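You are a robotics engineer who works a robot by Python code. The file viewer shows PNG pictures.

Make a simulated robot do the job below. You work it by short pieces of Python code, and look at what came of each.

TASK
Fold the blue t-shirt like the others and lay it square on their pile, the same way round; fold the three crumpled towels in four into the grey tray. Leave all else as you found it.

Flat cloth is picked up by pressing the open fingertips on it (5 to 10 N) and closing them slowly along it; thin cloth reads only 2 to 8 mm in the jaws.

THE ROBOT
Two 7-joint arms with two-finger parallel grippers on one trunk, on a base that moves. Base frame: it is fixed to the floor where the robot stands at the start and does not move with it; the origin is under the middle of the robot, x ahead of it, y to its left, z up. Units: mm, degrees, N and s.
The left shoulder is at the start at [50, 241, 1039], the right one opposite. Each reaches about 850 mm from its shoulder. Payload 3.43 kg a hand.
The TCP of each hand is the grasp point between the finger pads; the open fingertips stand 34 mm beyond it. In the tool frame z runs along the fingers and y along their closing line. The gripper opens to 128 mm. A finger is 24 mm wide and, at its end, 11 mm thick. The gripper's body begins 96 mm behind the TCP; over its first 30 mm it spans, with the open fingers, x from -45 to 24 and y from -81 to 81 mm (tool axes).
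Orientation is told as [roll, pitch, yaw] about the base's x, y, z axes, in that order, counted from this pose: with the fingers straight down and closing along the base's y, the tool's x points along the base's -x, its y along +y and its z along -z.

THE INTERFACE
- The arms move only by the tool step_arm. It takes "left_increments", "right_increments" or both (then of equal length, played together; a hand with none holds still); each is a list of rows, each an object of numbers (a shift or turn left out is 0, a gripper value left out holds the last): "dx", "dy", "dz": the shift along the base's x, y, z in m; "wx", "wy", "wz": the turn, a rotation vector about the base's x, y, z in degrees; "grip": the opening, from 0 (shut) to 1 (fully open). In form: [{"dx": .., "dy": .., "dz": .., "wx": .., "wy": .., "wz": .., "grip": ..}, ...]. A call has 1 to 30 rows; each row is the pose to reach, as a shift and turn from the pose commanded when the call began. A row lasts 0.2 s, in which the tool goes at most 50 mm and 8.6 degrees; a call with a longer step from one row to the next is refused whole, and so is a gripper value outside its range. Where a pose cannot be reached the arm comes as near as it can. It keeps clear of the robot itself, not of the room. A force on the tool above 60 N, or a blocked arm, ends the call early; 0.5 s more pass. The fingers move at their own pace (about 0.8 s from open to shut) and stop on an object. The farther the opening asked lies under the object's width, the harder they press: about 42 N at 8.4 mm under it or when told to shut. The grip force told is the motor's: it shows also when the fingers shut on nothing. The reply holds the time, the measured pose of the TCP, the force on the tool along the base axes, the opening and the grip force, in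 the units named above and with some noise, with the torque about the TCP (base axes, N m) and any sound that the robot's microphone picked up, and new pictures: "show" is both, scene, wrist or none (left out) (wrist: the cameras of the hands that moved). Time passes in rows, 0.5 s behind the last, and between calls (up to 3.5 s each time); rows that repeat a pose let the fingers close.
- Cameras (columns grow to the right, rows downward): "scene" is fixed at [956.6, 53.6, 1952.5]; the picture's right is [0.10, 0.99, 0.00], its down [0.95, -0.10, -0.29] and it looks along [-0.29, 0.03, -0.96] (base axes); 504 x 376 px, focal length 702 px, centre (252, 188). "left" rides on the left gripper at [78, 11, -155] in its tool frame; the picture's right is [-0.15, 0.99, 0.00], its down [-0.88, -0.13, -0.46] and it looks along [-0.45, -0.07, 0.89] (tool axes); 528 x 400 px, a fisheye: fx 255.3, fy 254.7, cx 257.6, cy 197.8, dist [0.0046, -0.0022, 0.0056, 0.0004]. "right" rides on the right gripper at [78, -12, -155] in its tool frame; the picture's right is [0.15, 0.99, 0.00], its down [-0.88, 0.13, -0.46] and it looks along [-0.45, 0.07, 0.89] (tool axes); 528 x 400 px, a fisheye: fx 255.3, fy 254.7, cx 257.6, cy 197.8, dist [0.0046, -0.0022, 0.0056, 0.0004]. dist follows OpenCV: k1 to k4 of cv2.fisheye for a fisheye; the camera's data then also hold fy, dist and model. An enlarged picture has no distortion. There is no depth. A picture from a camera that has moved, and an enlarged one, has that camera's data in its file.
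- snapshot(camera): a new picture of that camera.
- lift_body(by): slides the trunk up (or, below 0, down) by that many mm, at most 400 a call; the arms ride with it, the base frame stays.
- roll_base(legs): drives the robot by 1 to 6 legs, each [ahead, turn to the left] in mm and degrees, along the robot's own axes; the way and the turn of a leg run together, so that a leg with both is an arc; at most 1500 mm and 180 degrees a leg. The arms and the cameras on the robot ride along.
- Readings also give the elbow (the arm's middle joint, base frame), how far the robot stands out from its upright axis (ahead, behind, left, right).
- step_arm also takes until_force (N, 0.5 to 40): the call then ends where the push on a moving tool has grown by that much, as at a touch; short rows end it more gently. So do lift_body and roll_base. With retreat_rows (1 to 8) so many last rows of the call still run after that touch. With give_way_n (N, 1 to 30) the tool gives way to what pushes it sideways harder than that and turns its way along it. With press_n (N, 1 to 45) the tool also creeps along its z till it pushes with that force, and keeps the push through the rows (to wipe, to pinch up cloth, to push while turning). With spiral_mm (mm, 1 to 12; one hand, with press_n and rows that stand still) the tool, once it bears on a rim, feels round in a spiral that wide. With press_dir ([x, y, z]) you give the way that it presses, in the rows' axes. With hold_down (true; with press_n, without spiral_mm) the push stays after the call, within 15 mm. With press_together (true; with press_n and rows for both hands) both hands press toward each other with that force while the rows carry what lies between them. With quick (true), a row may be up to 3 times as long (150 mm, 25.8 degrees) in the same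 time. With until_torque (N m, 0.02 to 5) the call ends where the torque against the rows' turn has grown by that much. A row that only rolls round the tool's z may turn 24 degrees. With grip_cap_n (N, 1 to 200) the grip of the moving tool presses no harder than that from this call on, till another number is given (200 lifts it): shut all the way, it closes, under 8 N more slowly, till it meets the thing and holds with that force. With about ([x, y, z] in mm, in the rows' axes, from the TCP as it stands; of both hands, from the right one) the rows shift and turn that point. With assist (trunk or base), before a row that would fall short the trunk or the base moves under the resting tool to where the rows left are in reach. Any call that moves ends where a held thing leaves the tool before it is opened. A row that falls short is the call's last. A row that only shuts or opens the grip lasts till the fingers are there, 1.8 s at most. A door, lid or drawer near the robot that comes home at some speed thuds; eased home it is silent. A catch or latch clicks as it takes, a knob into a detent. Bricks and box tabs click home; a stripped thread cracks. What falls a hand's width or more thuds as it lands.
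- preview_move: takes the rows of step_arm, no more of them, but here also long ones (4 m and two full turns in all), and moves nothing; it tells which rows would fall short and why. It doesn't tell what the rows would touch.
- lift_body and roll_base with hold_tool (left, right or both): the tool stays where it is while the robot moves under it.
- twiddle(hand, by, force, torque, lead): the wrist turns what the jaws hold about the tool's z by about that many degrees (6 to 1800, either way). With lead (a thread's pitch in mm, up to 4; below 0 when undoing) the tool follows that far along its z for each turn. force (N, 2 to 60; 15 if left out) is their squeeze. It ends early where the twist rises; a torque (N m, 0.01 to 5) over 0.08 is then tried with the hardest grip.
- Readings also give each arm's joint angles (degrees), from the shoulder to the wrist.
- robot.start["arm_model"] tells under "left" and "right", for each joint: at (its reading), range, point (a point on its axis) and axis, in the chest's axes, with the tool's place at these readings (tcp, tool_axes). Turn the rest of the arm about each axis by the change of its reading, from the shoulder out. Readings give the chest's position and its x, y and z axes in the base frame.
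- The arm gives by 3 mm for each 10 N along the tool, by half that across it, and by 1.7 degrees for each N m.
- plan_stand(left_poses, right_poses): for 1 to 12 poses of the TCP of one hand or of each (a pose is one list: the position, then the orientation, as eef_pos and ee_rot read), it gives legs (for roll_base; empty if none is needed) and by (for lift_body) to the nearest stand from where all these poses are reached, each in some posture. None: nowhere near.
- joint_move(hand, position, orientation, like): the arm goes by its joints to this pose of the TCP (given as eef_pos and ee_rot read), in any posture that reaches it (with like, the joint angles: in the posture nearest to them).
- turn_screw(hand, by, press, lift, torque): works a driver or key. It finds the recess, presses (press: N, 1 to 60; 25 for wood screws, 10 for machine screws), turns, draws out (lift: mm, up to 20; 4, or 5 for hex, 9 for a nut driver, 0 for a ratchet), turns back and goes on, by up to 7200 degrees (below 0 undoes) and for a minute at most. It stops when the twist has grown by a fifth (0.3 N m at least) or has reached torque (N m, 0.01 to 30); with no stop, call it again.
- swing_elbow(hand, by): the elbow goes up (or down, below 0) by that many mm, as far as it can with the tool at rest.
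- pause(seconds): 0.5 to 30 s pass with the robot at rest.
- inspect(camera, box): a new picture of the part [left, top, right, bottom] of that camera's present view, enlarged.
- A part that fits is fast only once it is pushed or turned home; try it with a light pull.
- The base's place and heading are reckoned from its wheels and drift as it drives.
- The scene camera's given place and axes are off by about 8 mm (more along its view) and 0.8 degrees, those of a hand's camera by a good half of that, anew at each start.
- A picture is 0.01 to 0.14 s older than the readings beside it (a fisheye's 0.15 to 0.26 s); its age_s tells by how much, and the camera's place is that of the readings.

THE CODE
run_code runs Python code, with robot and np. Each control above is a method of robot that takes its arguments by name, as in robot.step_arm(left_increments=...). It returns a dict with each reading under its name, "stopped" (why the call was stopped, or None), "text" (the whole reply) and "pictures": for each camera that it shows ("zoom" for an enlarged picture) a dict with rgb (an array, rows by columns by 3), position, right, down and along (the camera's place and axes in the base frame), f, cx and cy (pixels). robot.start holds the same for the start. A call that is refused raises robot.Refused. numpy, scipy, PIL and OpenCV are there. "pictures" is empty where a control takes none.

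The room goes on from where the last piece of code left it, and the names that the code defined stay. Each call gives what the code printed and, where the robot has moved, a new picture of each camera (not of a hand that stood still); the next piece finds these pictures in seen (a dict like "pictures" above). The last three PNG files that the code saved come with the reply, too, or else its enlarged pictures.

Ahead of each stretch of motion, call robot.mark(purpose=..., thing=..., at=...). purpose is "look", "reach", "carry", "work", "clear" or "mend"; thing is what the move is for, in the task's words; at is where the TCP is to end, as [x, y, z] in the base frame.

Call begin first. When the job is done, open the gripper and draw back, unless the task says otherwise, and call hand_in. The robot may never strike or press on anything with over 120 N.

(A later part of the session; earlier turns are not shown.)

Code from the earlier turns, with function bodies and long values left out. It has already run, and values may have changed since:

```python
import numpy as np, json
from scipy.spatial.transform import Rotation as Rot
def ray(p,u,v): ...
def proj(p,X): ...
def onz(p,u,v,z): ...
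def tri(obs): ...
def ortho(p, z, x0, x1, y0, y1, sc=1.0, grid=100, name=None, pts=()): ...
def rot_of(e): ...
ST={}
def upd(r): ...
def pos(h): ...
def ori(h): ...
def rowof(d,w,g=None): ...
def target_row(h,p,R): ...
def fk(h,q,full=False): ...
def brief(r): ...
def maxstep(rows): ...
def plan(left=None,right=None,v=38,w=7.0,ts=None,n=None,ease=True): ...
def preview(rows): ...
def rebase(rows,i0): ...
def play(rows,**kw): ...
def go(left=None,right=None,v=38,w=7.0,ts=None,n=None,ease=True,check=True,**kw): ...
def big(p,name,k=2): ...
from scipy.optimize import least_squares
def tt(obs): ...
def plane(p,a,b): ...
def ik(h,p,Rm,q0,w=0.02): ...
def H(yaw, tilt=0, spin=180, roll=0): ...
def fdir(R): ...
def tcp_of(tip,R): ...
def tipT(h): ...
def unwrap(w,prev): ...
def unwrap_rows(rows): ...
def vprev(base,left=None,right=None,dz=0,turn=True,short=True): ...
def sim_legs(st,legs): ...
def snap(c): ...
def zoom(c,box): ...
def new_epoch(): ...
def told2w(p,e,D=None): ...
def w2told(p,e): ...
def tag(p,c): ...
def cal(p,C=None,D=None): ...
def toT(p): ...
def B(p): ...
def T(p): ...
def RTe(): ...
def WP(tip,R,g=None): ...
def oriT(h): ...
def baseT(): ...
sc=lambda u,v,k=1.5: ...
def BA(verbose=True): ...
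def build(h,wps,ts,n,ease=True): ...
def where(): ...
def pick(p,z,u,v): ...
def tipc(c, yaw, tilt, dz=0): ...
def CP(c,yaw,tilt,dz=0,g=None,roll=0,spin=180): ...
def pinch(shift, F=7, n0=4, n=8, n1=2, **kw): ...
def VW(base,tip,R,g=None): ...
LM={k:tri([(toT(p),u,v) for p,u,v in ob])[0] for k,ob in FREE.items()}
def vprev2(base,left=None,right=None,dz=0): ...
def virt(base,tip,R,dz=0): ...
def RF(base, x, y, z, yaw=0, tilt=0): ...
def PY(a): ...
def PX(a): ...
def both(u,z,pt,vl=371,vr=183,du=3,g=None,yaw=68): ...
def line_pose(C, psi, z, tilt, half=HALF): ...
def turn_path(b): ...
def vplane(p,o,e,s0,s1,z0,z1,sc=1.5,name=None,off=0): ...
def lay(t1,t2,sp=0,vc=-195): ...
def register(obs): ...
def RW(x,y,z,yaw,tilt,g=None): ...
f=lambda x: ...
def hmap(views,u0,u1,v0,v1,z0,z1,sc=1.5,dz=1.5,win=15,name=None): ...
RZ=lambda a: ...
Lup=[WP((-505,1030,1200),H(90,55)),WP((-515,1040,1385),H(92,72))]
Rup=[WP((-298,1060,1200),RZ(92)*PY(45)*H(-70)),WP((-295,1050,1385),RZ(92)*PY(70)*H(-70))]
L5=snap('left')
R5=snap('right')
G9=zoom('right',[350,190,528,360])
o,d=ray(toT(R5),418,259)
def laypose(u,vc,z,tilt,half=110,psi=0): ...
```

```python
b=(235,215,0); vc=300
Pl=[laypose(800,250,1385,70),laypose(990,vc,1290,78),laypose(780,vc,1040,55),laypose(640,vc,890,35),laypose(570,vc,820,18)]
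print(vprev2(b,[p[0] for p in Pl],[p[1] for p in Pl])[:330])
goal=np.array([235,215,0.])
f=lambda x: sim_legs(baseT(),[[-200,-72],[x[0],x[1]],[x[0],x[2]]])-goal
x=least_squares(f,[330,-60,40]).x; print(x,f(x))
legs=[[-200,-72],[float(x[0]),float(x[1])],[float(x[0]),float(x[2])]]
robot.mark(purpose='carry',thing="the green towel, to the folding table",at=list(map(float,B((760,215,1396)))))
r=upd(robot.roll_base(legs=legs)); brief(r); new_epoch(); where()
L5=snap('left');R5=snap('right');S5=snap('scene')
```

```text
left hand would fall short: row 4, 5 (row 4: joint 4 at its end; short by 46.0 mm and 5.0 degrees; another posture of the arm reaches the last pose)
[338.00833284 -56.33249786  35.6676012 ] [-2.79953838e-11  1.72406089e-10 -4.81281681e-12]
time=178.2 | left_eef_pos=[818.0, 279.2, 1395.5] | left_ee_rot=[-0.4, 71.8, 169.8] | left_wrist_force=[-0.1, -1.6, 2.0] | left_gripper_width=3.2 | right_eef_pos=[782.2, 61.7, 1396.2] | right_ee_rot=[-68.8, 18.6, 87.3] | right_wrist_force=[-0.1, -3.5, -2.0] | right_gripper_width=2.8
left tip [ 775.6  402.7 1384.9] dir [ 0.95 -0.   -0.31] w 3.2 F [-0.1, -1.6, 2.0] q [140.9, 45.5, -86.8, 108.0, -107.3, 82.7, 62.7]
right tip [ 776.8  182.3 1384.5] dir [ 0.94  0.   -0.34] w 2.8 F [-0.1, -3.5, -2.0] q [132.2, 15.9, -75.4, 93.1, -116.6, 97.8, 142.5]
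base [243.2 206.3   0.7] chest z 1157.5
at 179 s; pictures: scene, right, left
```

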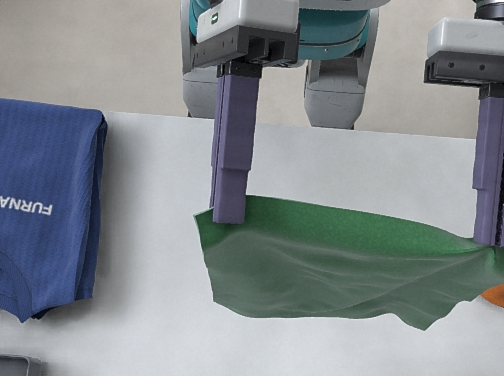

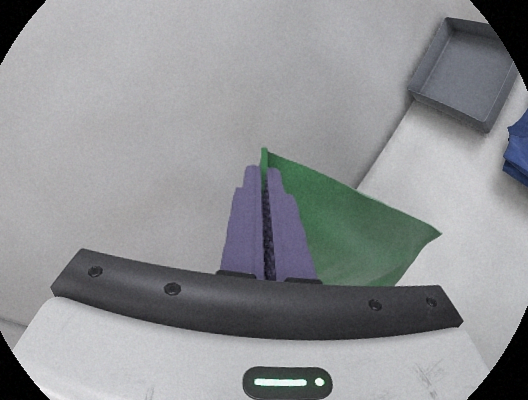

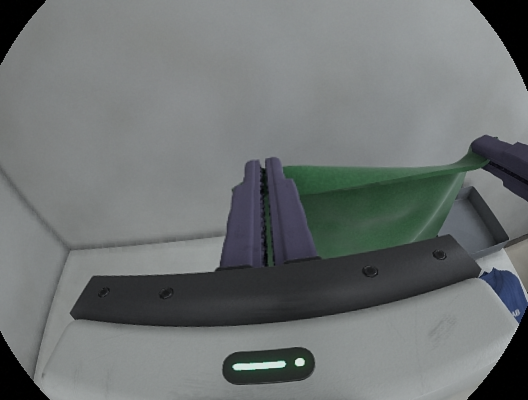

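```python
G9=zoom('right',[395,5,528,150]);Ga=zoom('left',[200,110,360,270]);Gb=zoom('scene',[380,200,504,345])
big(G9,'a.png',1.5);big(Ga,'b.png',1.2);big(Gb,'c.png',1.2)
print({k:proj(toT(G9),LM[k]).round(0)*1.5 for k in('trayNR','trayNL','trayFL','trayFR')})
```

```text
{'trayNR': array([787.5, 331.5]), 'trayNL': array([411., 711.]), 'trayFL': array([198. , 667.5]), 'trayFR': array([376.5, 429. ])}
at 182 s; pictures: a.png, b.png, c.png
```

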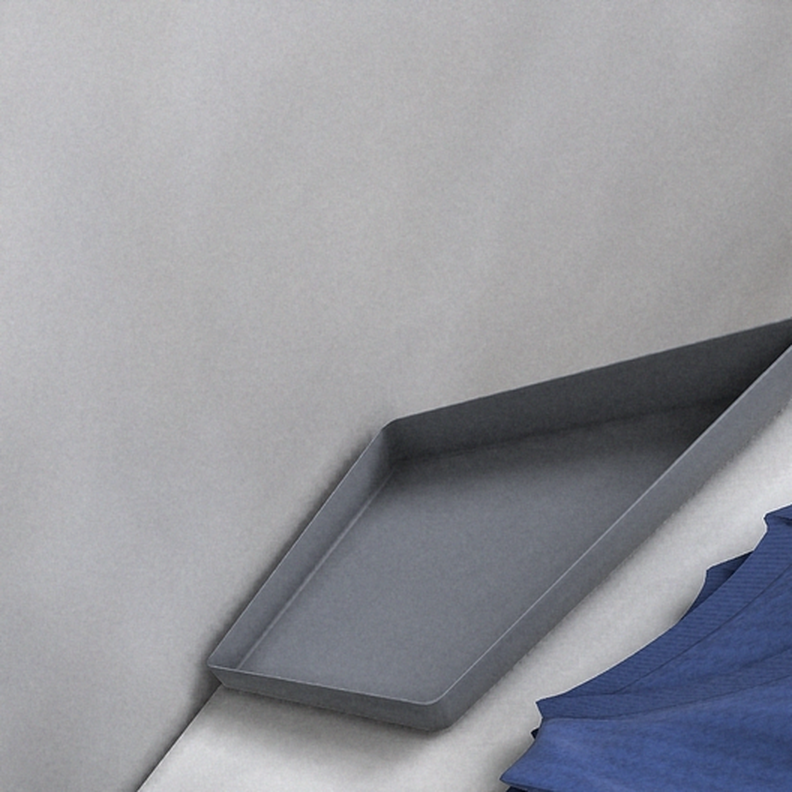

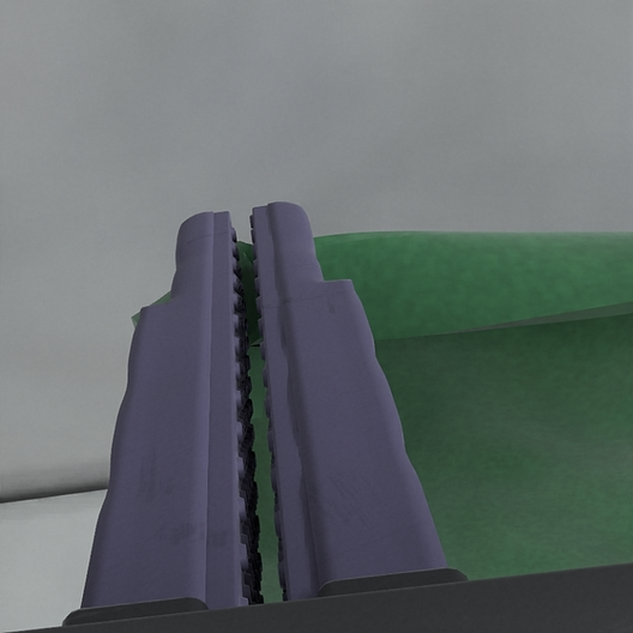

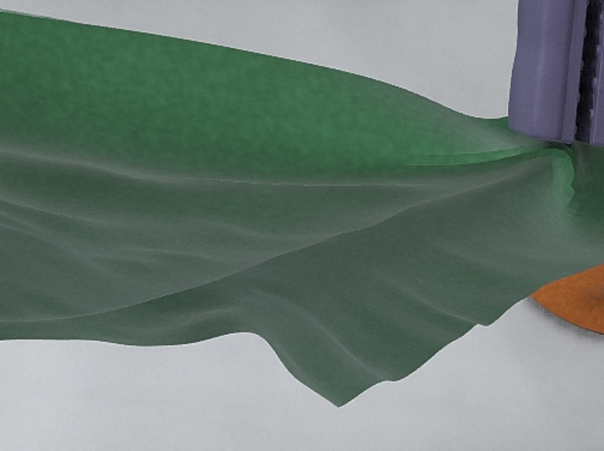

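```python
register([('trayNL',G9,*sc(437,707)),('trayFL',G9,*sc(203,666)),('trayFR',G9,*sc(388,421))]); where()
print('BR',tt([(R5,442,234),(S5,214,301)]))
print('right tip in scene',proj(toT(S5),tipT('right')),'left',proj(toT(S5),tipT('left')))
for z_ in (880,900,920): print(onz(toT(S5),425,330,z_).round(0))
```

```text
drift change [21.19 14.59 -0.85] res [-1.3 -0.8  3.4  0.   0.1  1.4]
left tip [ 796.7  412.9 1384.9] dir [ 0.95 -0.01 -0.31] w 3.2 F [-0.1, -1.6, 2.0] q [140.9, 45.5, -86.8, 108.0, -107.3, 82.7, 62.7]
right tip [ 794.7  192.5 1384.5] dir [ 0.94 -0.01 -0.34] w 2.8 F [-0.1, -3.5, -2.0] q [132.2, 15.9, -75.4, 93.1, -116.6, 97.8, 142.5]
base [ 2.615e+02  2.244e+02 -2.000e-01] chest z 1157.5
BR (array([803., 166., 967.]), [3.5, 3.5])
right tip in scene [226.08760787 225.55550583] left [492.57828318 249.12913916]
[810. 478. 880.]
[812. 474. 900.]
[814. 469. 920.]
at 182 s; pictures: none, as the robot has not moved
```

```python
vc=300;hf=107
for te,tm in ((12,28),(8,22),(4,18)):
    Pl=[laypose(1045,vc,1275,78,hf),laypose(985,vc,1205,72,hf),laypose(800,vc,1025,50,hf),laypose(660,vc,880,tm,hf),laypose(590,vc,818,te,hf)]
    Lf=[WP(*p[0]) for p in Pl];Rf=[WP(*p[1]) for p in Pl]
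    rows=plan(Lf,Rf,v=28,n=30); t=preview(rows); print(t,[maxstep(x) for x in rows.values()])
    if 'every' in t: break
assert 'every' in t
robot.mark(purpose='work',thing="the green towel, spread flat",at=list(map(float,Lf[-1][0])))
r=play(rows); where()
L5=snap('left');R5=snap('right');S5=snap('scene')
ortho(toT(S5),805,440,960,0,600,1.4,50,'a.png')
ortho(toT(L5),805,500,1100,50,600,1.4,50,'b.png')
ortho(toT(R5),805,500,1100,50,600,1.4,50,'c.png');
```

```text
every row is in reach [(np.float64(51.47231297978103), np.float64(5.901827997173687)), (np.float64(51.766816498522445), np.float64(5.901827937037106))]
Traceback (most recent call last):
  File "code82", line 10, in <module>
    r=play(rows); where()
  File "code6", line 64, in play
    r=upd(robot.step_arm(**{h+'_increments':x[:k] for h,x in rows.items()},**kw))
          ~~~~~~~~~~~~~~^^^^^^^^^^^^^^^^^^^^^^^^^^^^^^^^^^^^^^^^^^^^^^^^^^^^^^^^
Refused: row 3 steps farther than a row can; nothing moved
at 182 s; pictures: scene
```

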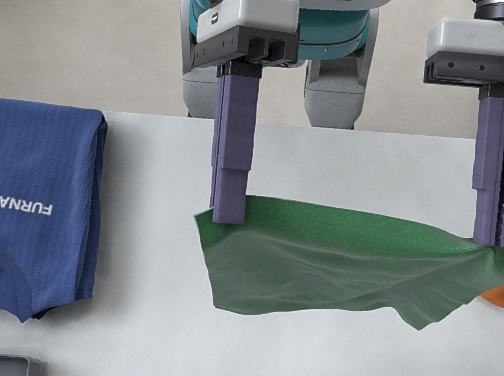

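```python
r=go(Lf[:1],Rf[:1],v=26)
assert ST['left_gripper_width']>1.5 and not r['stopped']
r=go(Lf[1:],Rf[1:],v=26); where()
L5=snap('left');R5=snap('right');S5=snap('scene')
ortho(toT(S5),805,440,960,0,600,1.4,50,'a.png')
ortho(toT(L5),805,500,1100,50,600,1.4,50,'b.png')
ortho(toT(R5),805,500,1100,50,600,1.4,50,'c.png');
```

```text
time=184.6 | left_eef_pos=[1061.4, 234.1, 1281.6] | left_ee_rot=[-1.1, 78.0, 169.8] | left_wrist_force=[-0.6, -0.2, 1.0] | left_gripper_width=3.2 | right_eef_pos=[1028.7, 23.3, 1282.0] | right_ee_rot=[-77.2, 19.9, 85.5] | right_wrist_force=[-0.4, -6.2, -3.2] | right_gripper_width=2.8 | left joints allow a turn about the tool's z of=[260.0, -140.0] | right joints allow a turn about the tool's z of=[50.0, -330.0]
time=189.9 | left_eef_pos=[637.6, 301.6, 852.3] | left_ee_rot=[0.2, 11.9, 171.4] | left_wrist_force=[0.5, 1.0, -0.6] | left_gripper_width=3.2 | right_eef_pos=[604.3, 89.8, 851.0] | right_ee_rot=[-11.1, 4.0, 100.2] | right_wrist_force=[0.6, 0.1, 0.0] | right_gripper_width=2.8 | left joints allow a turn about the tool's z of=[280.0, -80.0] | right joints allow a turn about the tool's z of=[10.0, -360.0]
left tip [589.8 407.5 819. ] dir [ 0.21 -0.   -0.98] w 3.2 F [0.5, 1.0, -0.6] q [93.9, 51.4, -113.5, 140.4, -116.7, 75.5, 93.9]
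right tip [589.6 193.1 817.7] dir [ 0.2  -0.   -0.98] w 2.8 F [0.6, 0.1, 0.0] q [67.3, 19.4, -86.6, 125.0, -121.8, 101.2, 171.8]
base [ 2.616e+02  2.244e+02 -2.000e-01] chest z 1158.3
at 190 s; pictures: scene, right, left, a.png, b.png, c.png
```

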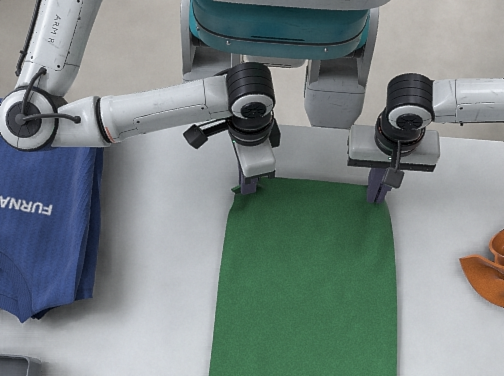

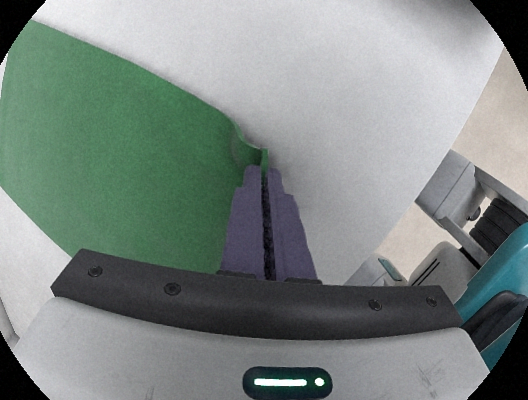

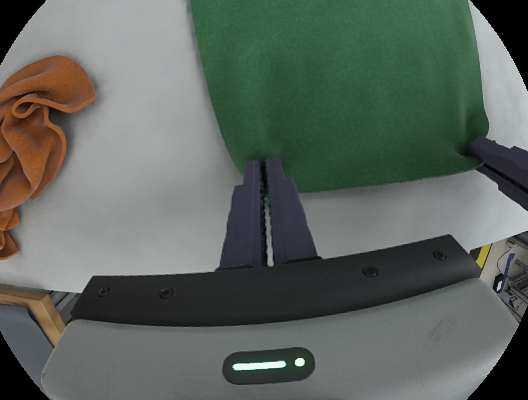

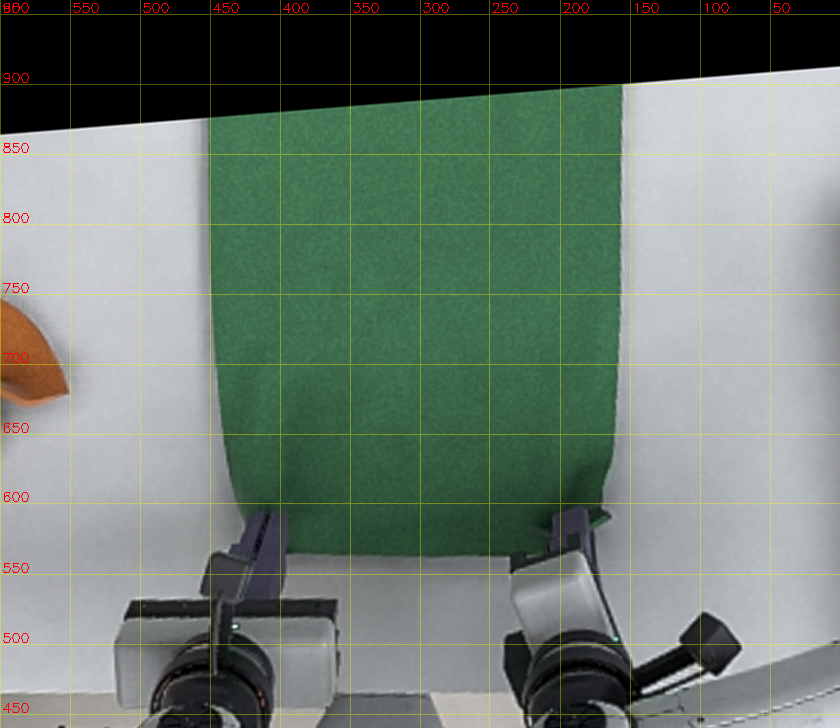

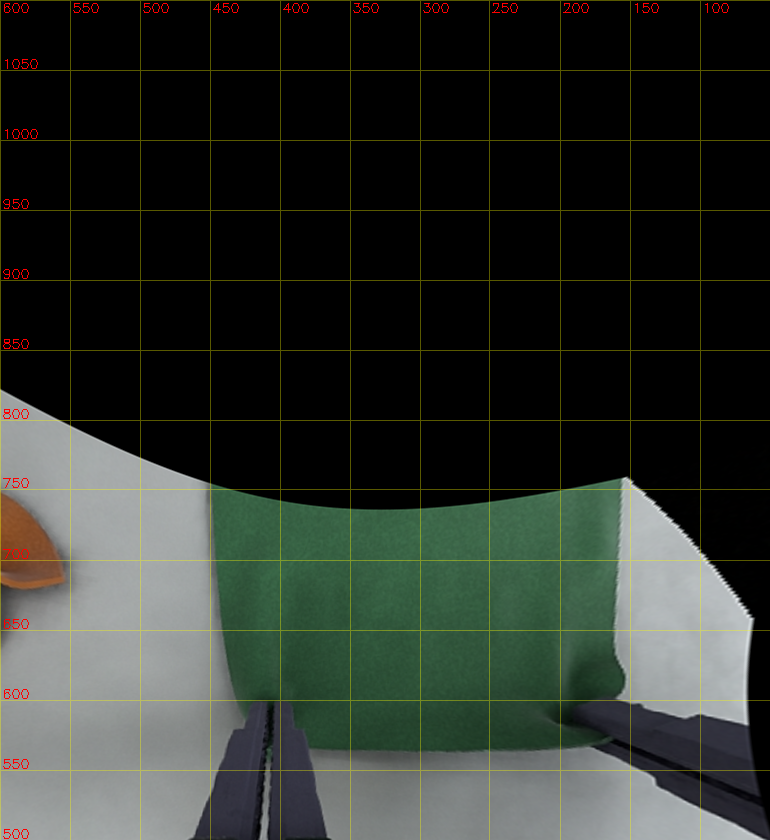

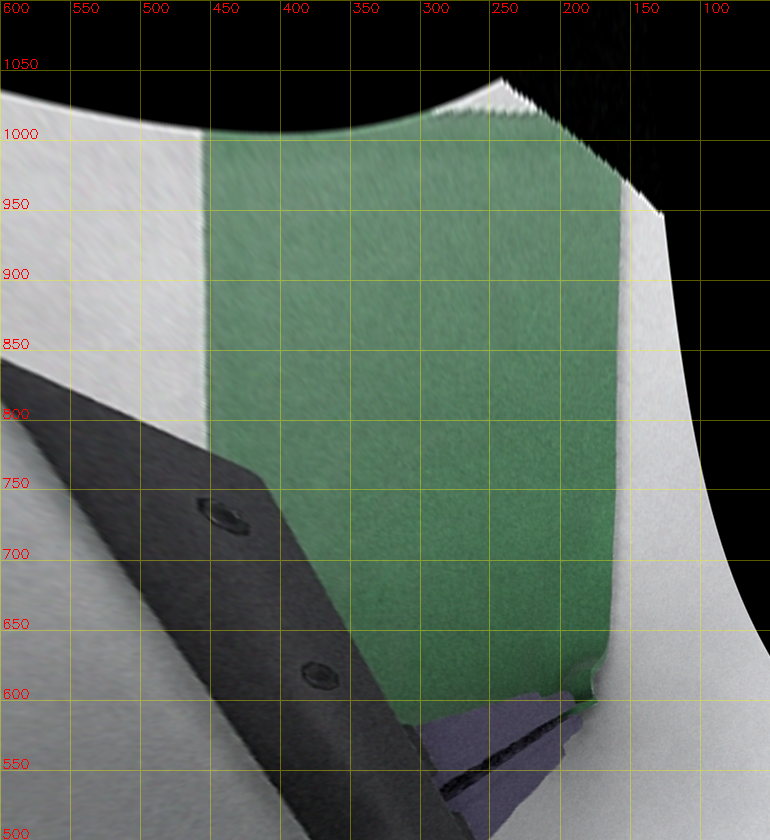

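```python
b=baseT(); tgt=(b[0],b[1],20.)
Lw=[WP((588,412,819),H(0,12),30),WP((580,425,860),H(0,10),34),WP((600,390,900),H(-10,5),36),VW(tgt,(585,432,900),H(0,0),36)]
Rw=[WP((584,191,817),PY(12)*H(-70),30),WP((560,183,855),PY(12)*H(-65),34),WP((700,150,930),H(-30,25),36),VW(tgt,(975,432,915),H(0,42),36)]
rows=plan(Lw,Rw,ts=np.array([0.2,0.36,0.64,1]),v=42,w=7.3); t=preview(rows); print(len(rows['left']),t); assert 'every' in t
robot.mark(purpose='reach',thing="the green towel's left corners",at=list(map(float,B((950,432,940)))))
r=play(rows)
r=upd(robot.roll_base(legs=[[0,float(20-baseT()[2])]])); brief(r); new_epoch(); where()
L5=snap('left');R5=snap('right');S5=snap('scene')
ortho(toT(S5),805,440,960,0,600,1.4,50,'a.png')
ortho(toT(L5),805,500,760,130,520,2,20,'b.png')
ortho(toT(R5),805,880,1120,130,520,2,20,'c.png');
```

```text
25 every row is in reach
time=195.3 | left_eef_pos=[675.8, 194.6, 933.1] | left_ee_rot=[-0.3, 0.1, 151.0] | left_wrist_force=[0.6, 1.8, -1.4] | left_gripper_width=36.4 | right_eef_pos=[995.7, 15.6, 940.8] | right_ee_rot=[0.3, 42.0, 151.5] | right_wrist_force=[-1.1, -2.3, -3.3] | right_gripper_width=35.6 | left joints allow a turn about the tool's z of=[230.0, -110.0] | right joints allow a turn about the tool's z of=[100.0, -250.0]
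time=196.8 | left_eef_pos=[643.4, 325.6, 933.9] | left_ee_rot=[-0.3, 0.2, 171.2] | left_wrist_force=[-1.1, 2.1, -1.3] | left_gripper_width=36.4 | right_eef_pos=[1006.5, 268.6, 940.5] | right_ee_rot=[0.2, 42.1, 171.6] | right_wrist_force=[0.3, -3.3, -2.6] | right_gripper_width=35.6
left tip [584.9 432.4 899.9] dir [ 0.    0.01 -1.  ] w 36.4 F [-1.1, 2.1, -1.3] q [102.1, 29.0, -100.8, 114.6, -82.6, 81.4, 64.0]
right tip [975.1 432.2 915.3] dir [ 0.67  0.   -0.74] w 35.6 F [0.3, -3.3, -2.6] q [90.5, -4.8, -102.8, 43.4, -121.9, 68.6, 78.3]
base [256.3 226.4  20.3] chest z 1157.6
at 197 s; pictures: scene, right, left, a.png, b.png, c.png
```

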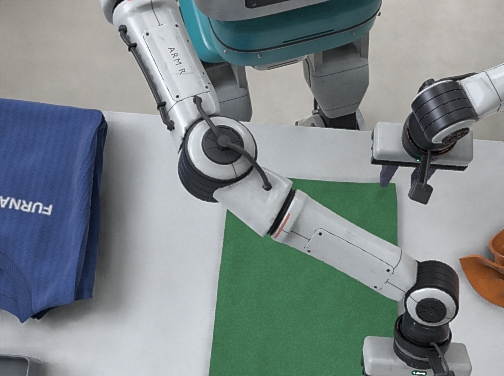

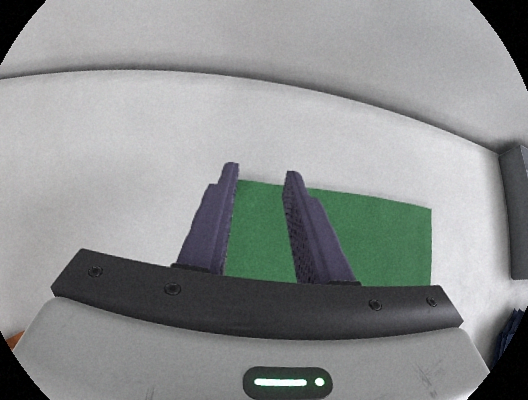

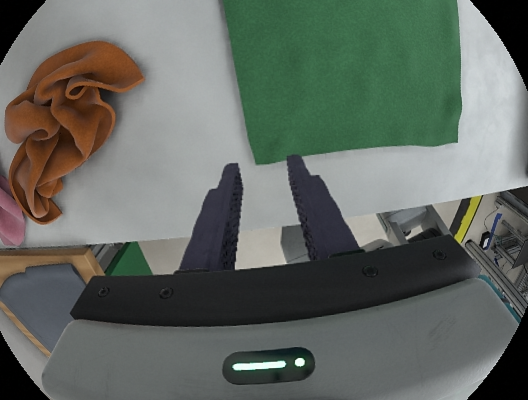

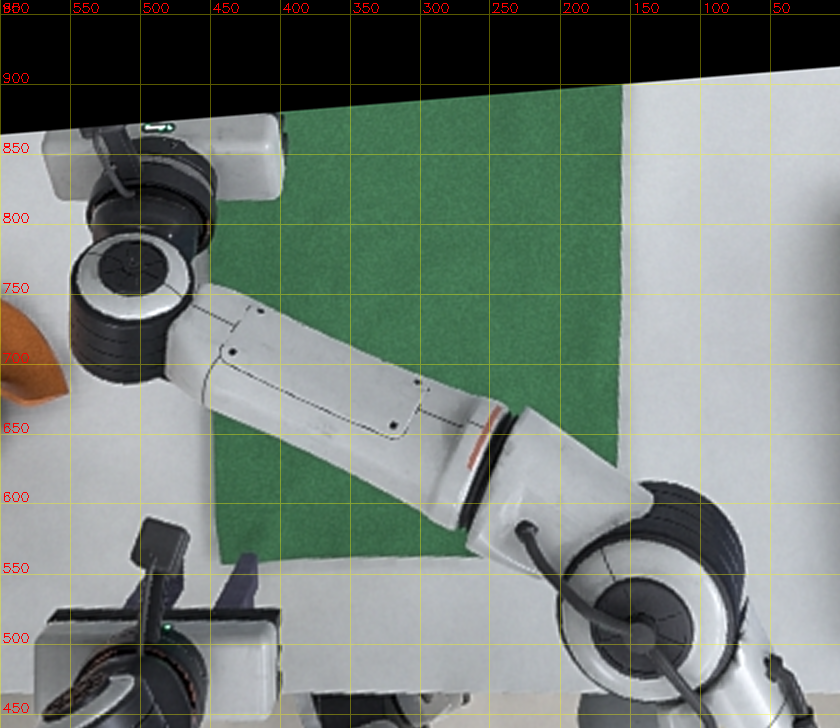

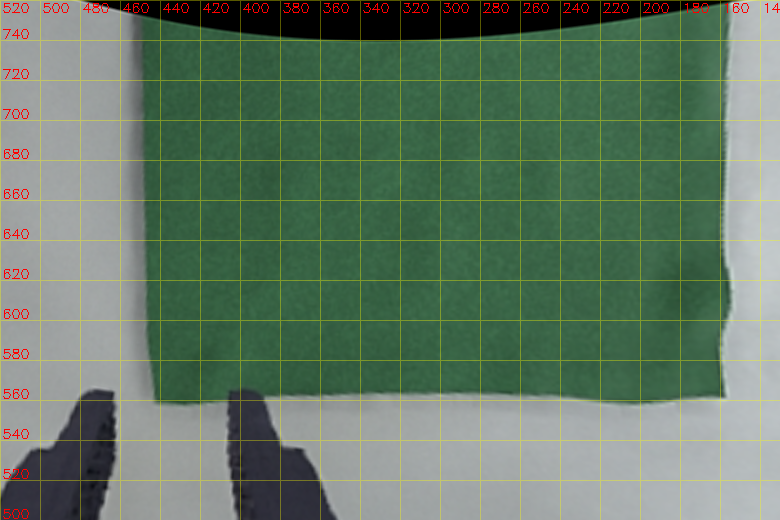

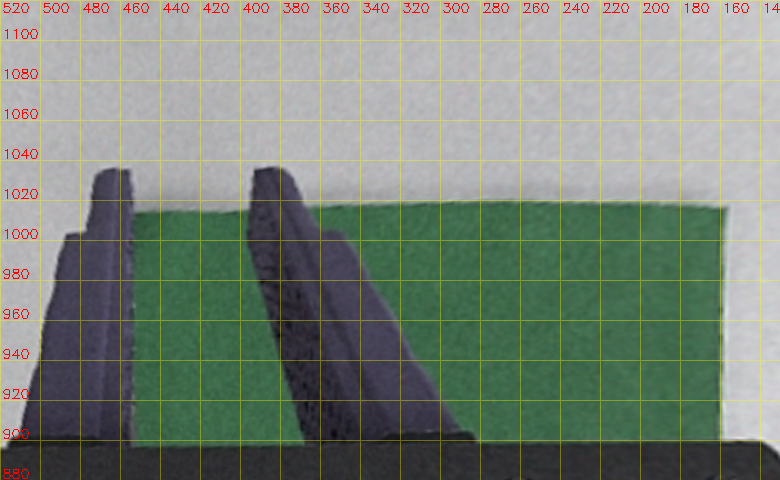

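```python
ZG=804.5
Lg=CP((580,420,ZG),0,0,4,34);Rg_=CP((993,430,ZG),0,42,4,34)
Lf=[CP((580,380,ZG),0,0,60),CP((581,302,ZG),0,0,92),CP((582,228,ZG),0,0,58),CP((582,198,ZG),0,0,12)]
Rf=[CP((993,388,ZG),0,40,62),CP((994,306,ZG),0,36,95),CP((995,228,ZG),0,33,60),CP((995,197,ZG),0,31,12)]
t=preview(plan([Lg]+Lf,[Rg_]+Rf)); print(t); assert 'every' in t
r=go([Lg],[Rg_],v=32)
r=pinch({'left':(0,-17),'right':(0,-17)},F=7,n0=3,n=7,n1=3); where()
assert min(ST['left_gripper_width'],ST['right_gripper_width'])>1.5
robot.mark(purpose='work',thing="the green towel, first fold",at=list(map(float,Rf[-1][0])))
r=go(Lf,Rf,v=24); where()
L5=snap('left');R5=snap('right');S5=snap('scene')
ortho(toT(S5),810,440,960,0,600,1.4,50,'a.png')
ortho(toT(L5),806,500,760,80,470,2,20,'b.png')
ortho(toT(R5),806,880,1120,80,470,2,20,'c.png');
```

```text
right hand would fall short: row 4 (row 4: the arm is stretched; short by 12.0 mm and 0.0 degrees; another posture of the arm reaches the last pose; with assist the robot looks for a place from which the rows are in reach)
Traceback (most recent call last):
  File "code85", line 6, in <module>
    t=preview(plan([Lg]+Lf,[Rg_]+Rf)); print(t); assert 'every' in t
                                                        ^^^^^^^^^^^^
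AssertionError
at 197 s; pictures: scene
```

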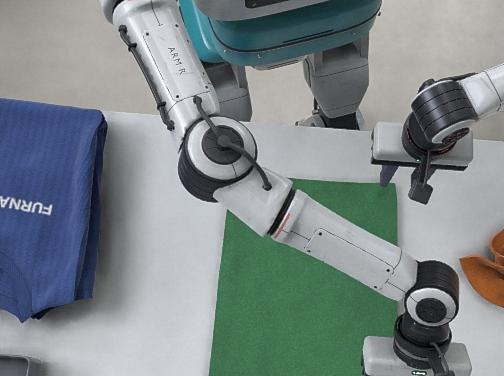

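```python
Rg_=CP((990,429,ZG),12,45,4,34)
Rf=[CP((993,388,ZG),8,43,62),CP((994,306,ZG),0,37,95),CP((995,228,ZG),-6,33,60),CP((995,197,ZG),-10,31,12)]
t=preview(plan([Lg]+Lf,[Rg_]+Rf)); print(t); assert 'every' in t
r=go([Lg],[Rg_],v=32)
r=pinch({'left':(0,-17),'right':(3.5,-16.6)},F=7,n0=3,n=7,n1=3); where()
assert min(ST['left_gripper_width'],ST['right_gripper_width'])>1.5
robot.mark(purpose='work',thing="the green towel, first fold",at=list(map(float,Rf[-1][0])))
r=go(Lf,Rf,v=24); where()
L5=snap('left');R5=snap('right');S5=snap('scene')
ortho(toT(S5),810,440,960,0,600,1.4,50,'a.png')
ortho(toT(L5),806,500,760,80,470,2,20,'b.png')
ortho(toT(R5),806,880,1120,80,470,2,20,'c.png');
```

```text
every row is in reach
time=198.2 | left_eef_pos=[636.5, 314.8, 842.1] | left_ee_rot=[0.0, 0.0, 171.2] | left_wrist_force=[0.2, 1.5, -1.5] | left_gripper_width=33.2 | right_eef_pos=[1025.9, 259.5, 839.5] | right_ee_rot=[0.1, 44.7, -176.7] | right_wrist_force=[2.3, -4.5, -3.0] | right_gripper_width=35.6 | left joints allow a turn about the tool's z of=[240.0, -100.0] | right joints allow a turn about the tool's z of=[110.0, -250.0]
time=201.1 | left_eef_pos=[634.0, 298.4, 837.8] | left_ee_rot=[0.0, 0.4, 171.1] | left_wrist_force=[1.5, 2.4, 6.2] | left_gripper_width=5.6 | right_eef_pos=[1026.5, 245.1, 835.3] | right_ee_rot=[-0.4, 45.6, -176.9] | right_wrist_force=[-0.6, -0.6, 8.0] | right_gripper_width=4.4 | left_mean force=[1.2, 2.69, 6.69] | right_mean force=[0.7, -0.04, 7.75] | left joints allow a turn about the tool's z of=[240.0, -100.0] | right joints allow a turn about the tool's z of=[110.0, -260.0]
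left tip [579.9 403.9 803.8] dir [ 0.01  0.   -1.  ] w 5.6 F [1.5, 2.4, 6.2] q [91.2, 23.0, -107.4, 112.5, -95.8, 73.9, 69.9]
right tip [999.4 417.3 811.5] dir [ 0.7   0.16 -0.7 ] w 4.4 F [-0.6, -0.6, 8.0] q [80.4, 2.2, -108.2, 46.1, -131.9, 49.3, 78.1]
base [256.3 226.5  20.3] chest z 1157.6
time=204.4 | left_eef_pos=[604.2, 94.4, 847.5] | left_ee_rot=[0.1, -0.3, 171.0] | left_wrist_force=[0.3, 1.2, 1.3] | left_gripper_width=5.6 | right_eef_pos=[1003.9, 30.3, 845.9] | right_ee_rot=[0.3, 30.7, 161.3] | right_wrist_force=[3.0, 1.2, 1.7] | right_gripper_width=4.4 | left joints allow a turn about the tool's z of=[250.0, -80.0] | right joints allow a turn about the tool's z of=[100.0, -250.0]
left tip [581.7 197.7 813.5] dir [-0.01 -0.   -1.  ] w 5.6 F [0.3, 1.2, 1.3] q [90.8, -13.6, -104.1, 90.7, -89.0, 75.7, 83.7]
right tip [1003.7  193.2  816.7] dir [ 0.5  -0.09 -0.86] w 4.4 F [3.0, 1.2, 1.7] q [86.1, 29.4, -104.9, 66.9, -118.1, 64.4, 79.1]
base [256.3 226.5  20.3] chest z 1157.7
at 204 s; pictures: scene, right, left, a.png, b.png, c.png
```

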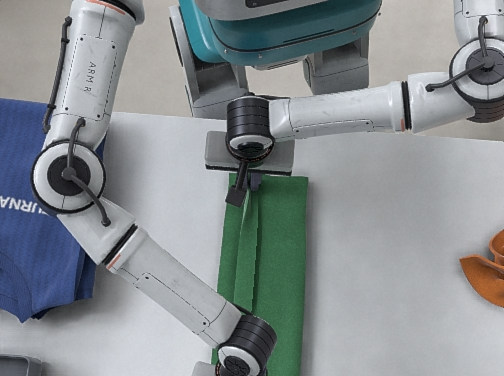

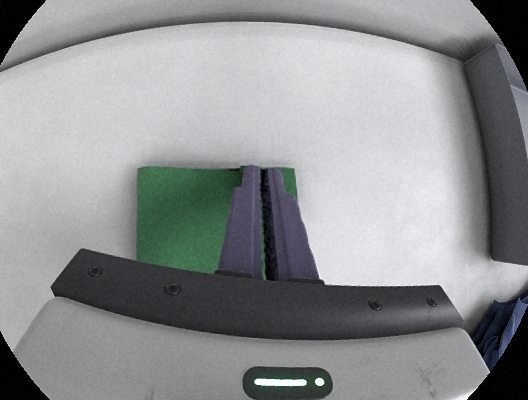

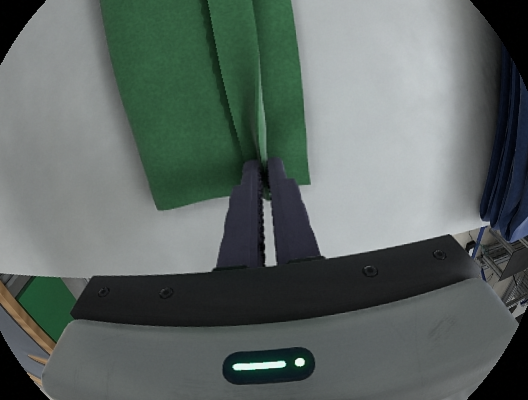

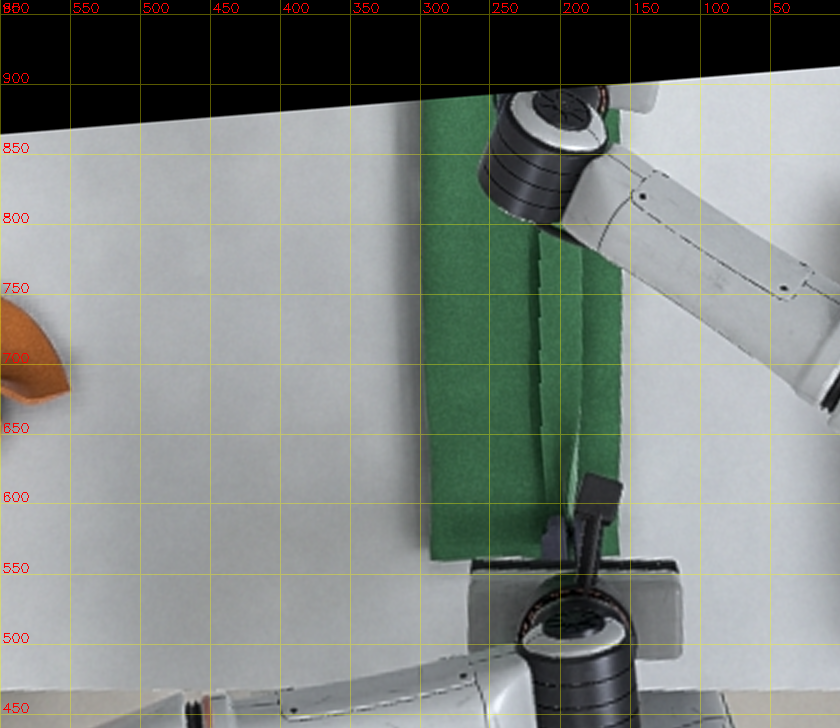

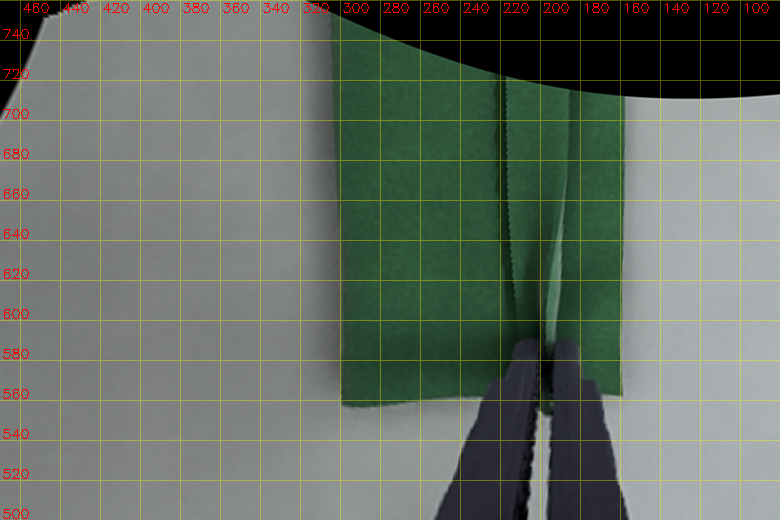

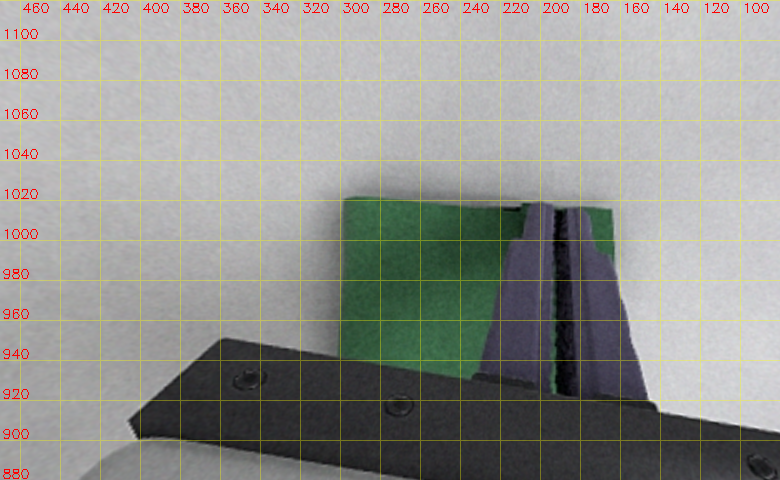

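```python
Lr=[CP((582,186,ZG),0,0,11,30),CP((584,130,ZG),0,0,13,34),CP((575,190,ZG),0,0,100,40),WP((560,400,930),H(10,5),40)]
Rr=[CP((995,185,ZG),-10,31,11,30),CP((988,129,ZG),-10,31,13,34),CP((930,150,ZG),0,28,100,44),WP((830,200,935),H(35,15),50)]
robot.mark(purpose='clear',thing="the green towel's edge",at=list(map(float,Rr[-1][0])))
r=go(Lr,Rr,ts=np.array([0.22,0.48,0.7,1]),n=20); where()
L5=snap('left');R5=snap('right');S5=snap('scene')
ortho(toT(S5),810,440,960,0,600,1.4,50,'a.png')
ortho(toT(L5),808,500,860,80,470,2,20,'b.png')
ortho(toT(R5),808,700,1120,80,470,2,20,'c.png');
```

```text
PREVIEW: left hand would fall short: row 7, 8, 9, 10, 11, 12 (row 7: the arm would meet the robot's body; short by 13.0 mm and 0.0 degrees; another posture of the arm reaches the last pose; with assist the robot looks for a place from which the rows are in reach)
Traceback (most recent call last):
  File "code87", line 5, in <module>
    r=go(Lr,Rr,ts=np.array([0.22,0.48,0.7,1]),n=20); where()
  File "code6", line 76, in go
    print('PREVIEW:',t); raise RuntimeError('not in reach')
                         ^^^^^^^^^^^^^^^^^^^^^^^^^^^^^^^^^^
RuntimeError: not in reach
at 204 s; pictures: scene
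```

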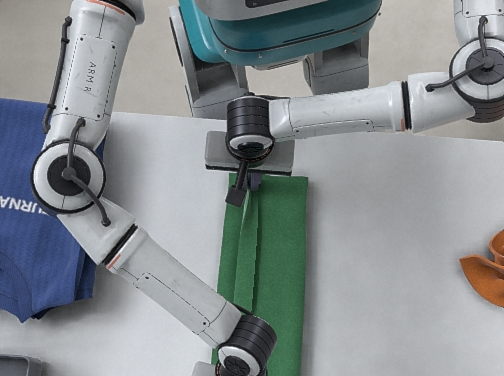

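```python
Lr=[CP((582,186,ZG),0,0,12,30,roll=-3),CP((584,132,ZG),0,0,18,34,roll=-16),CP((575,190,ZG),0,0,100,40,roll=-10),WP((560,400,930),H(10,5),40)]
r=go(Lr,Rr,ts=np.array([0.22,0.48,0.7,1]),n=20); where()
L5=snap('left');R5=snap('right');S5=snap('scene')
ortho(toT(S5),810,440,960,0,600,1.4,50,'a.png')
ortho(toT(L5),808,500,860,80,470,2,20,'b.png')
ortho(toT(R5),808,700,1120,80,470,2,20,'c.png');
```

```text
time=213.8 | left_eef_pos=[610.9, 297.7, 963.5] | left_ee_rot=[-0.1, 4.8, -178.9] | left_wrist_force=[0.1, 0.3, 0.3] | left_gripper_width=40.4 | right_eef_pos=[841.6, 53.8, 966.5] | right_ee_rot=[0.4, 14.8, -154.2] | right_wrist_force=[0.8, -2.0, -1.7] | right_gripper_width=49.6 | left joints allow a turn about the tool's z of=[250.0, -90.0] | right joints allow a turn about the tool's z of=[130.0, -210.0]
left tip [559.8 400.1 929.6] dir [ 0.08  0.02 -1.  ] w 40.4 F [0.1, 0.3, 0.3] q [103.3, 26.9, -94.1, 123.0, -83.8, 84.9, 85.5]
right tip [830.  199.1 933.6] dir [ 0.21  0.14 -0.97] w 49.6 F [0.8, -2.0, -1.7] q [101.0, 49.6, -97.3, 103.0, -92.4, 78.2, 39.4]
base [256.3 226.5  20.3] chest z 1155.9
at 214 s; pictures: scene, right, left, a.png, b.png, c.png
```

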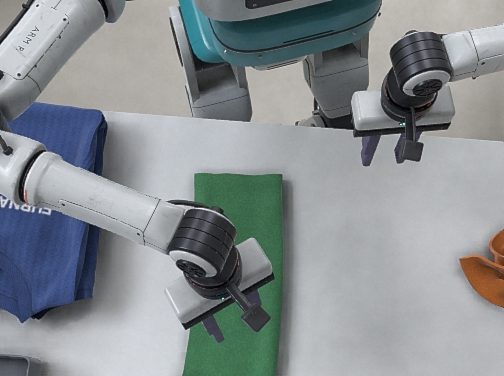

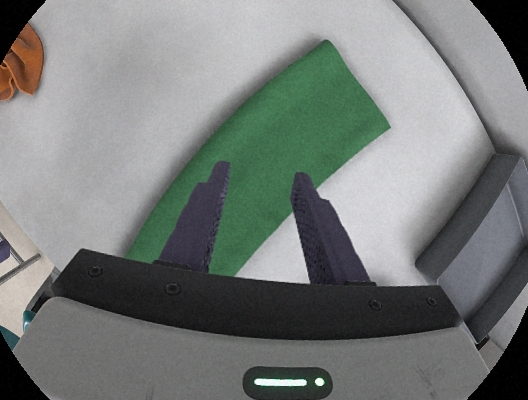

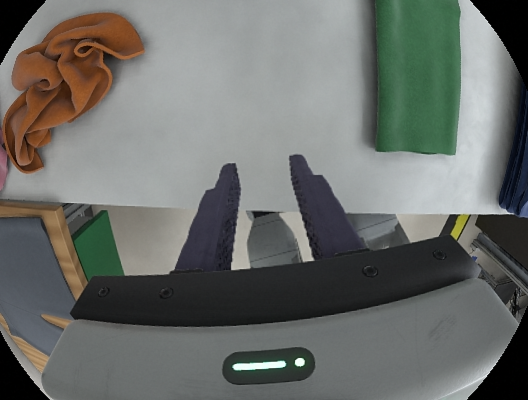

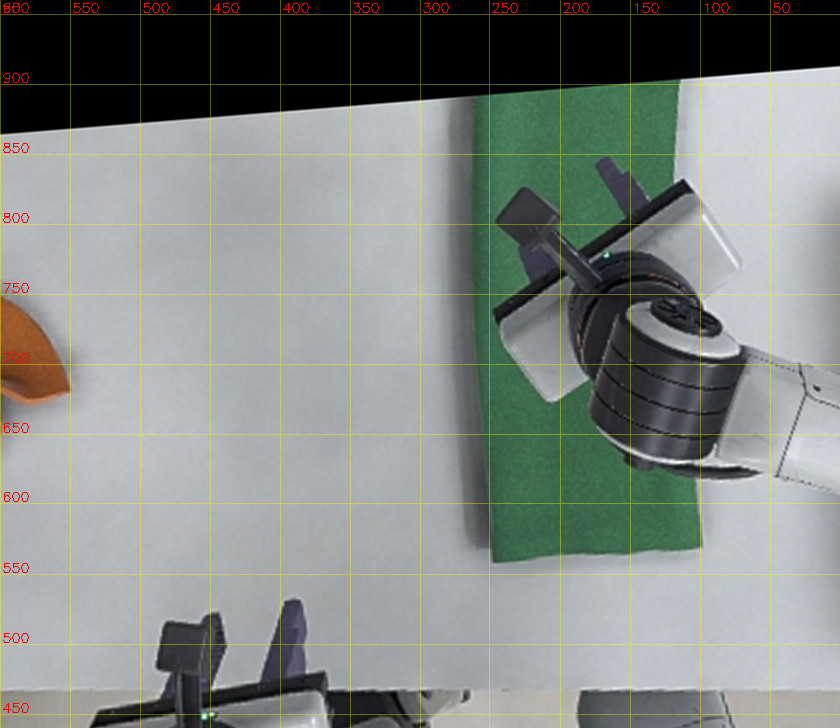

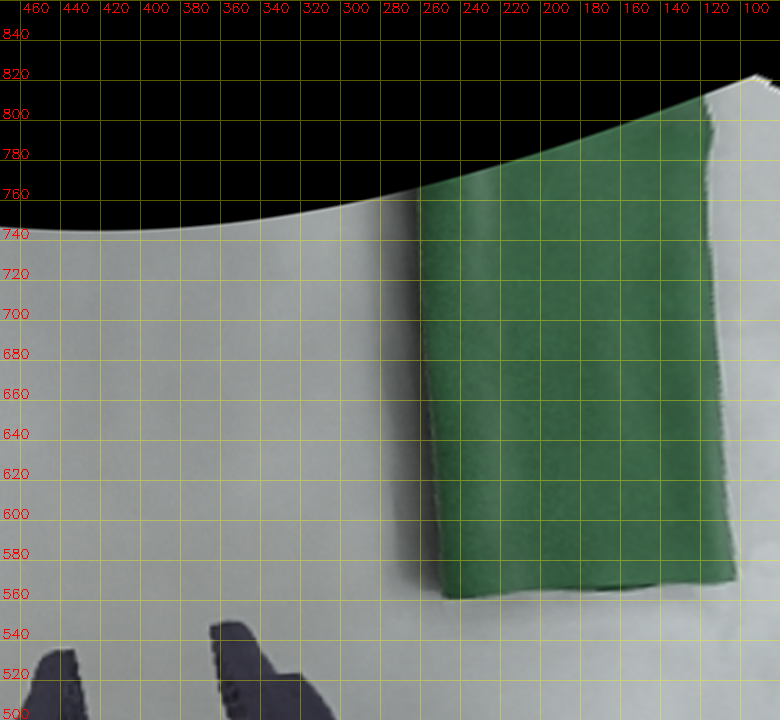

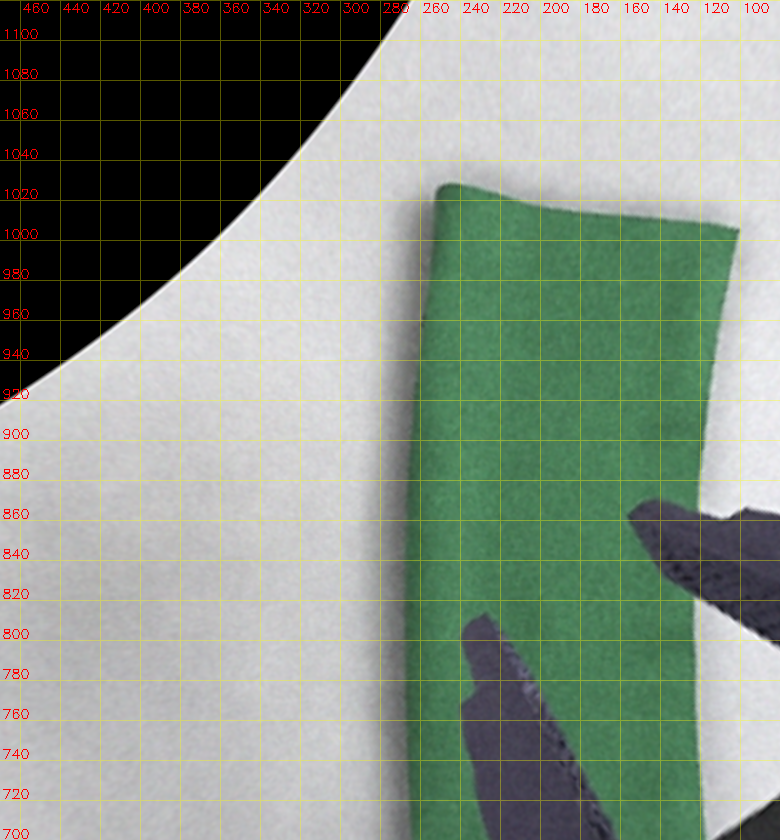

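```python
Rw=[CP((791,188,809),85,26,50,56),CP((791,190,809),90,26,5,56)]
robot.mark(purpose='reach',thing="the green towel's middle",at=list(map(float,Rw[-1][0])))
r=go(right=Rw,v=32)
r=pinch({'right':(0,0)},F=8,n0=3,n=10,n1=3); where()
S5=snap('scene');Ga=zoom('right',[185,90,345,250])
```

```text
time=216.5 | left_eef_pos=[610.9, 297.5, 963.4] | left_ee_rot=[-0.1, 4.8, -178.9] | left_wrist_force=[-0.5, -0.2, -0.2] | left_gripper_width=40.4 | right_eef_pos=[809.5, 48.6, 848.9] | right_ee_rot=[-0.5, 25.9, -99.0] | right_wrist_force=[1.2, -0.2, 1.2] | right_gripper_width=55.6 | right joints allow a turn about the tool's z of=[210.0, -130.0]
time=221.9 | left_eef_pos=[610.5, 297.6, 963.7] | left_ee_rot=[-0.1, 4.8, -178.9] | left_wrist_force=[-0.5, -0.2, -0.2] | left_gripper_width=40.4 | right_eef_pos=[810.1, 49.0, 841.5] | right_ee_rot=[0.1, 26.4, -98.6] | right_wrist_force=[2.1, -1.9, 7.4] | right_gripper_width=7.6 | left_mean force=[-0.48, -0.18, -0.18] | right_mean force=[1.41, -0.68, 6.59] | right joints allow a turn about the tool's z of=[210.0, -130.0]
left tip [559.4 400.  929.8] dir [ 0.08  0.02 -1.  ] w 40.4 F [-0.5, -0.2, -0.2] q [103.7, 26.8, -95.0, 123.1, -83.8, 84.2, 85.5]
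right tip [792.3 199.9 811. ] dir [-0.    0.44 -0.9 ] w 7.6 F [2.1, -1.9, 7.4] q [82.5, 59.7, -99.4, 100.2, -81.3, 52.4, -35.3]
base [256.3 226.5  20.3] chest z 1157.9
at 222 s; pictures: scene, right, 439_zoom.png
```

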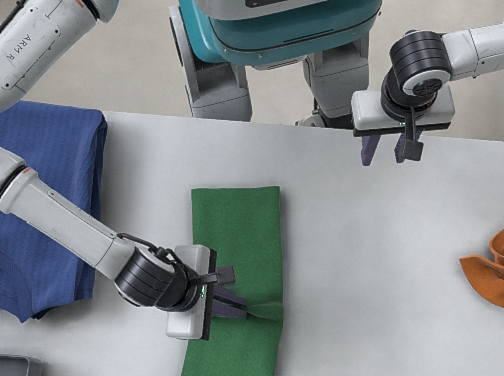

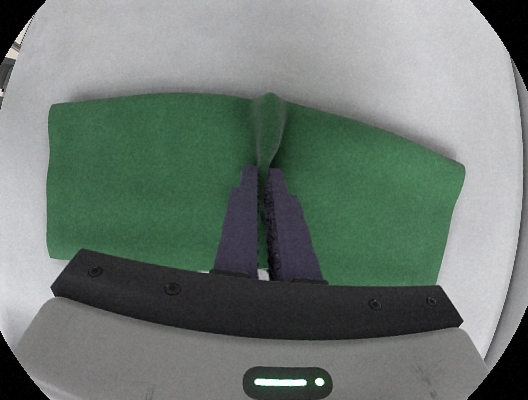

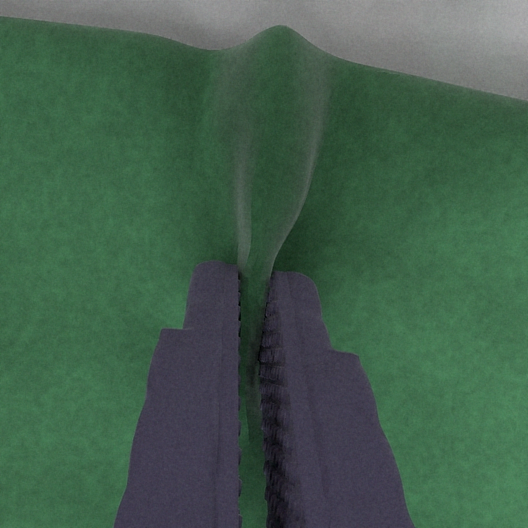

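```python
Rw=[WP((792,199,1000),H(88,26)),WP((830,150,1100),H(55,28))]
robot.mark(purpose='work',thing="the green towel, second fold",at=list(map(float,Rw[-1][0])))
r=go(right=Rw,v=24,w=5); where()
L5=snap('left');R5=snap('right');S5=snap('scene')
Ga=zoom('left',[340,0,500,140]);Gb=zoom('scene',[130,230,330,376])
```

```text
time=226.3 | left_eef_pos=[611.0, 297.7, 963.4] | left_ee_rot=[-0.1, 4.8, -178.9] | left_wrist_force=[-0.2, -0.2, -0.2] | left_gripper_width=40.4 | right_eef_pos=[830.2, -3.1, 1125.3] | right_ee_rot=[-0.4, 27.5, -134.1] | right_wrist_force=[3.8, -1.2, -0.6] | right_gripper_width=7.2 | right joints allow a turn about the tool's z of=[160.0, -180.0]
left tip [559.9 400.2 929.5] dir [ 0.08  0.02 -1.  ] w 40.4 F [-0.2, -0.2, -0.2] q [103.7, 26.8, -94.9, 123.0, -83.8, 84.2, 85.5]
right tip [ 829.1  149.4 1095.1] dir [ 0.26  0.38 -0.89] w 7.2 F [3.8, -1.2, -0.6] q [115.1, 64.4, -88.4, 103.0, -76.1, 83.6, 6.8]
base [256.3 226.5  20.3] chest z 1157.4
at 227 s; pictures: scene, right, 446_zoom.png, 447_zoom.png
```

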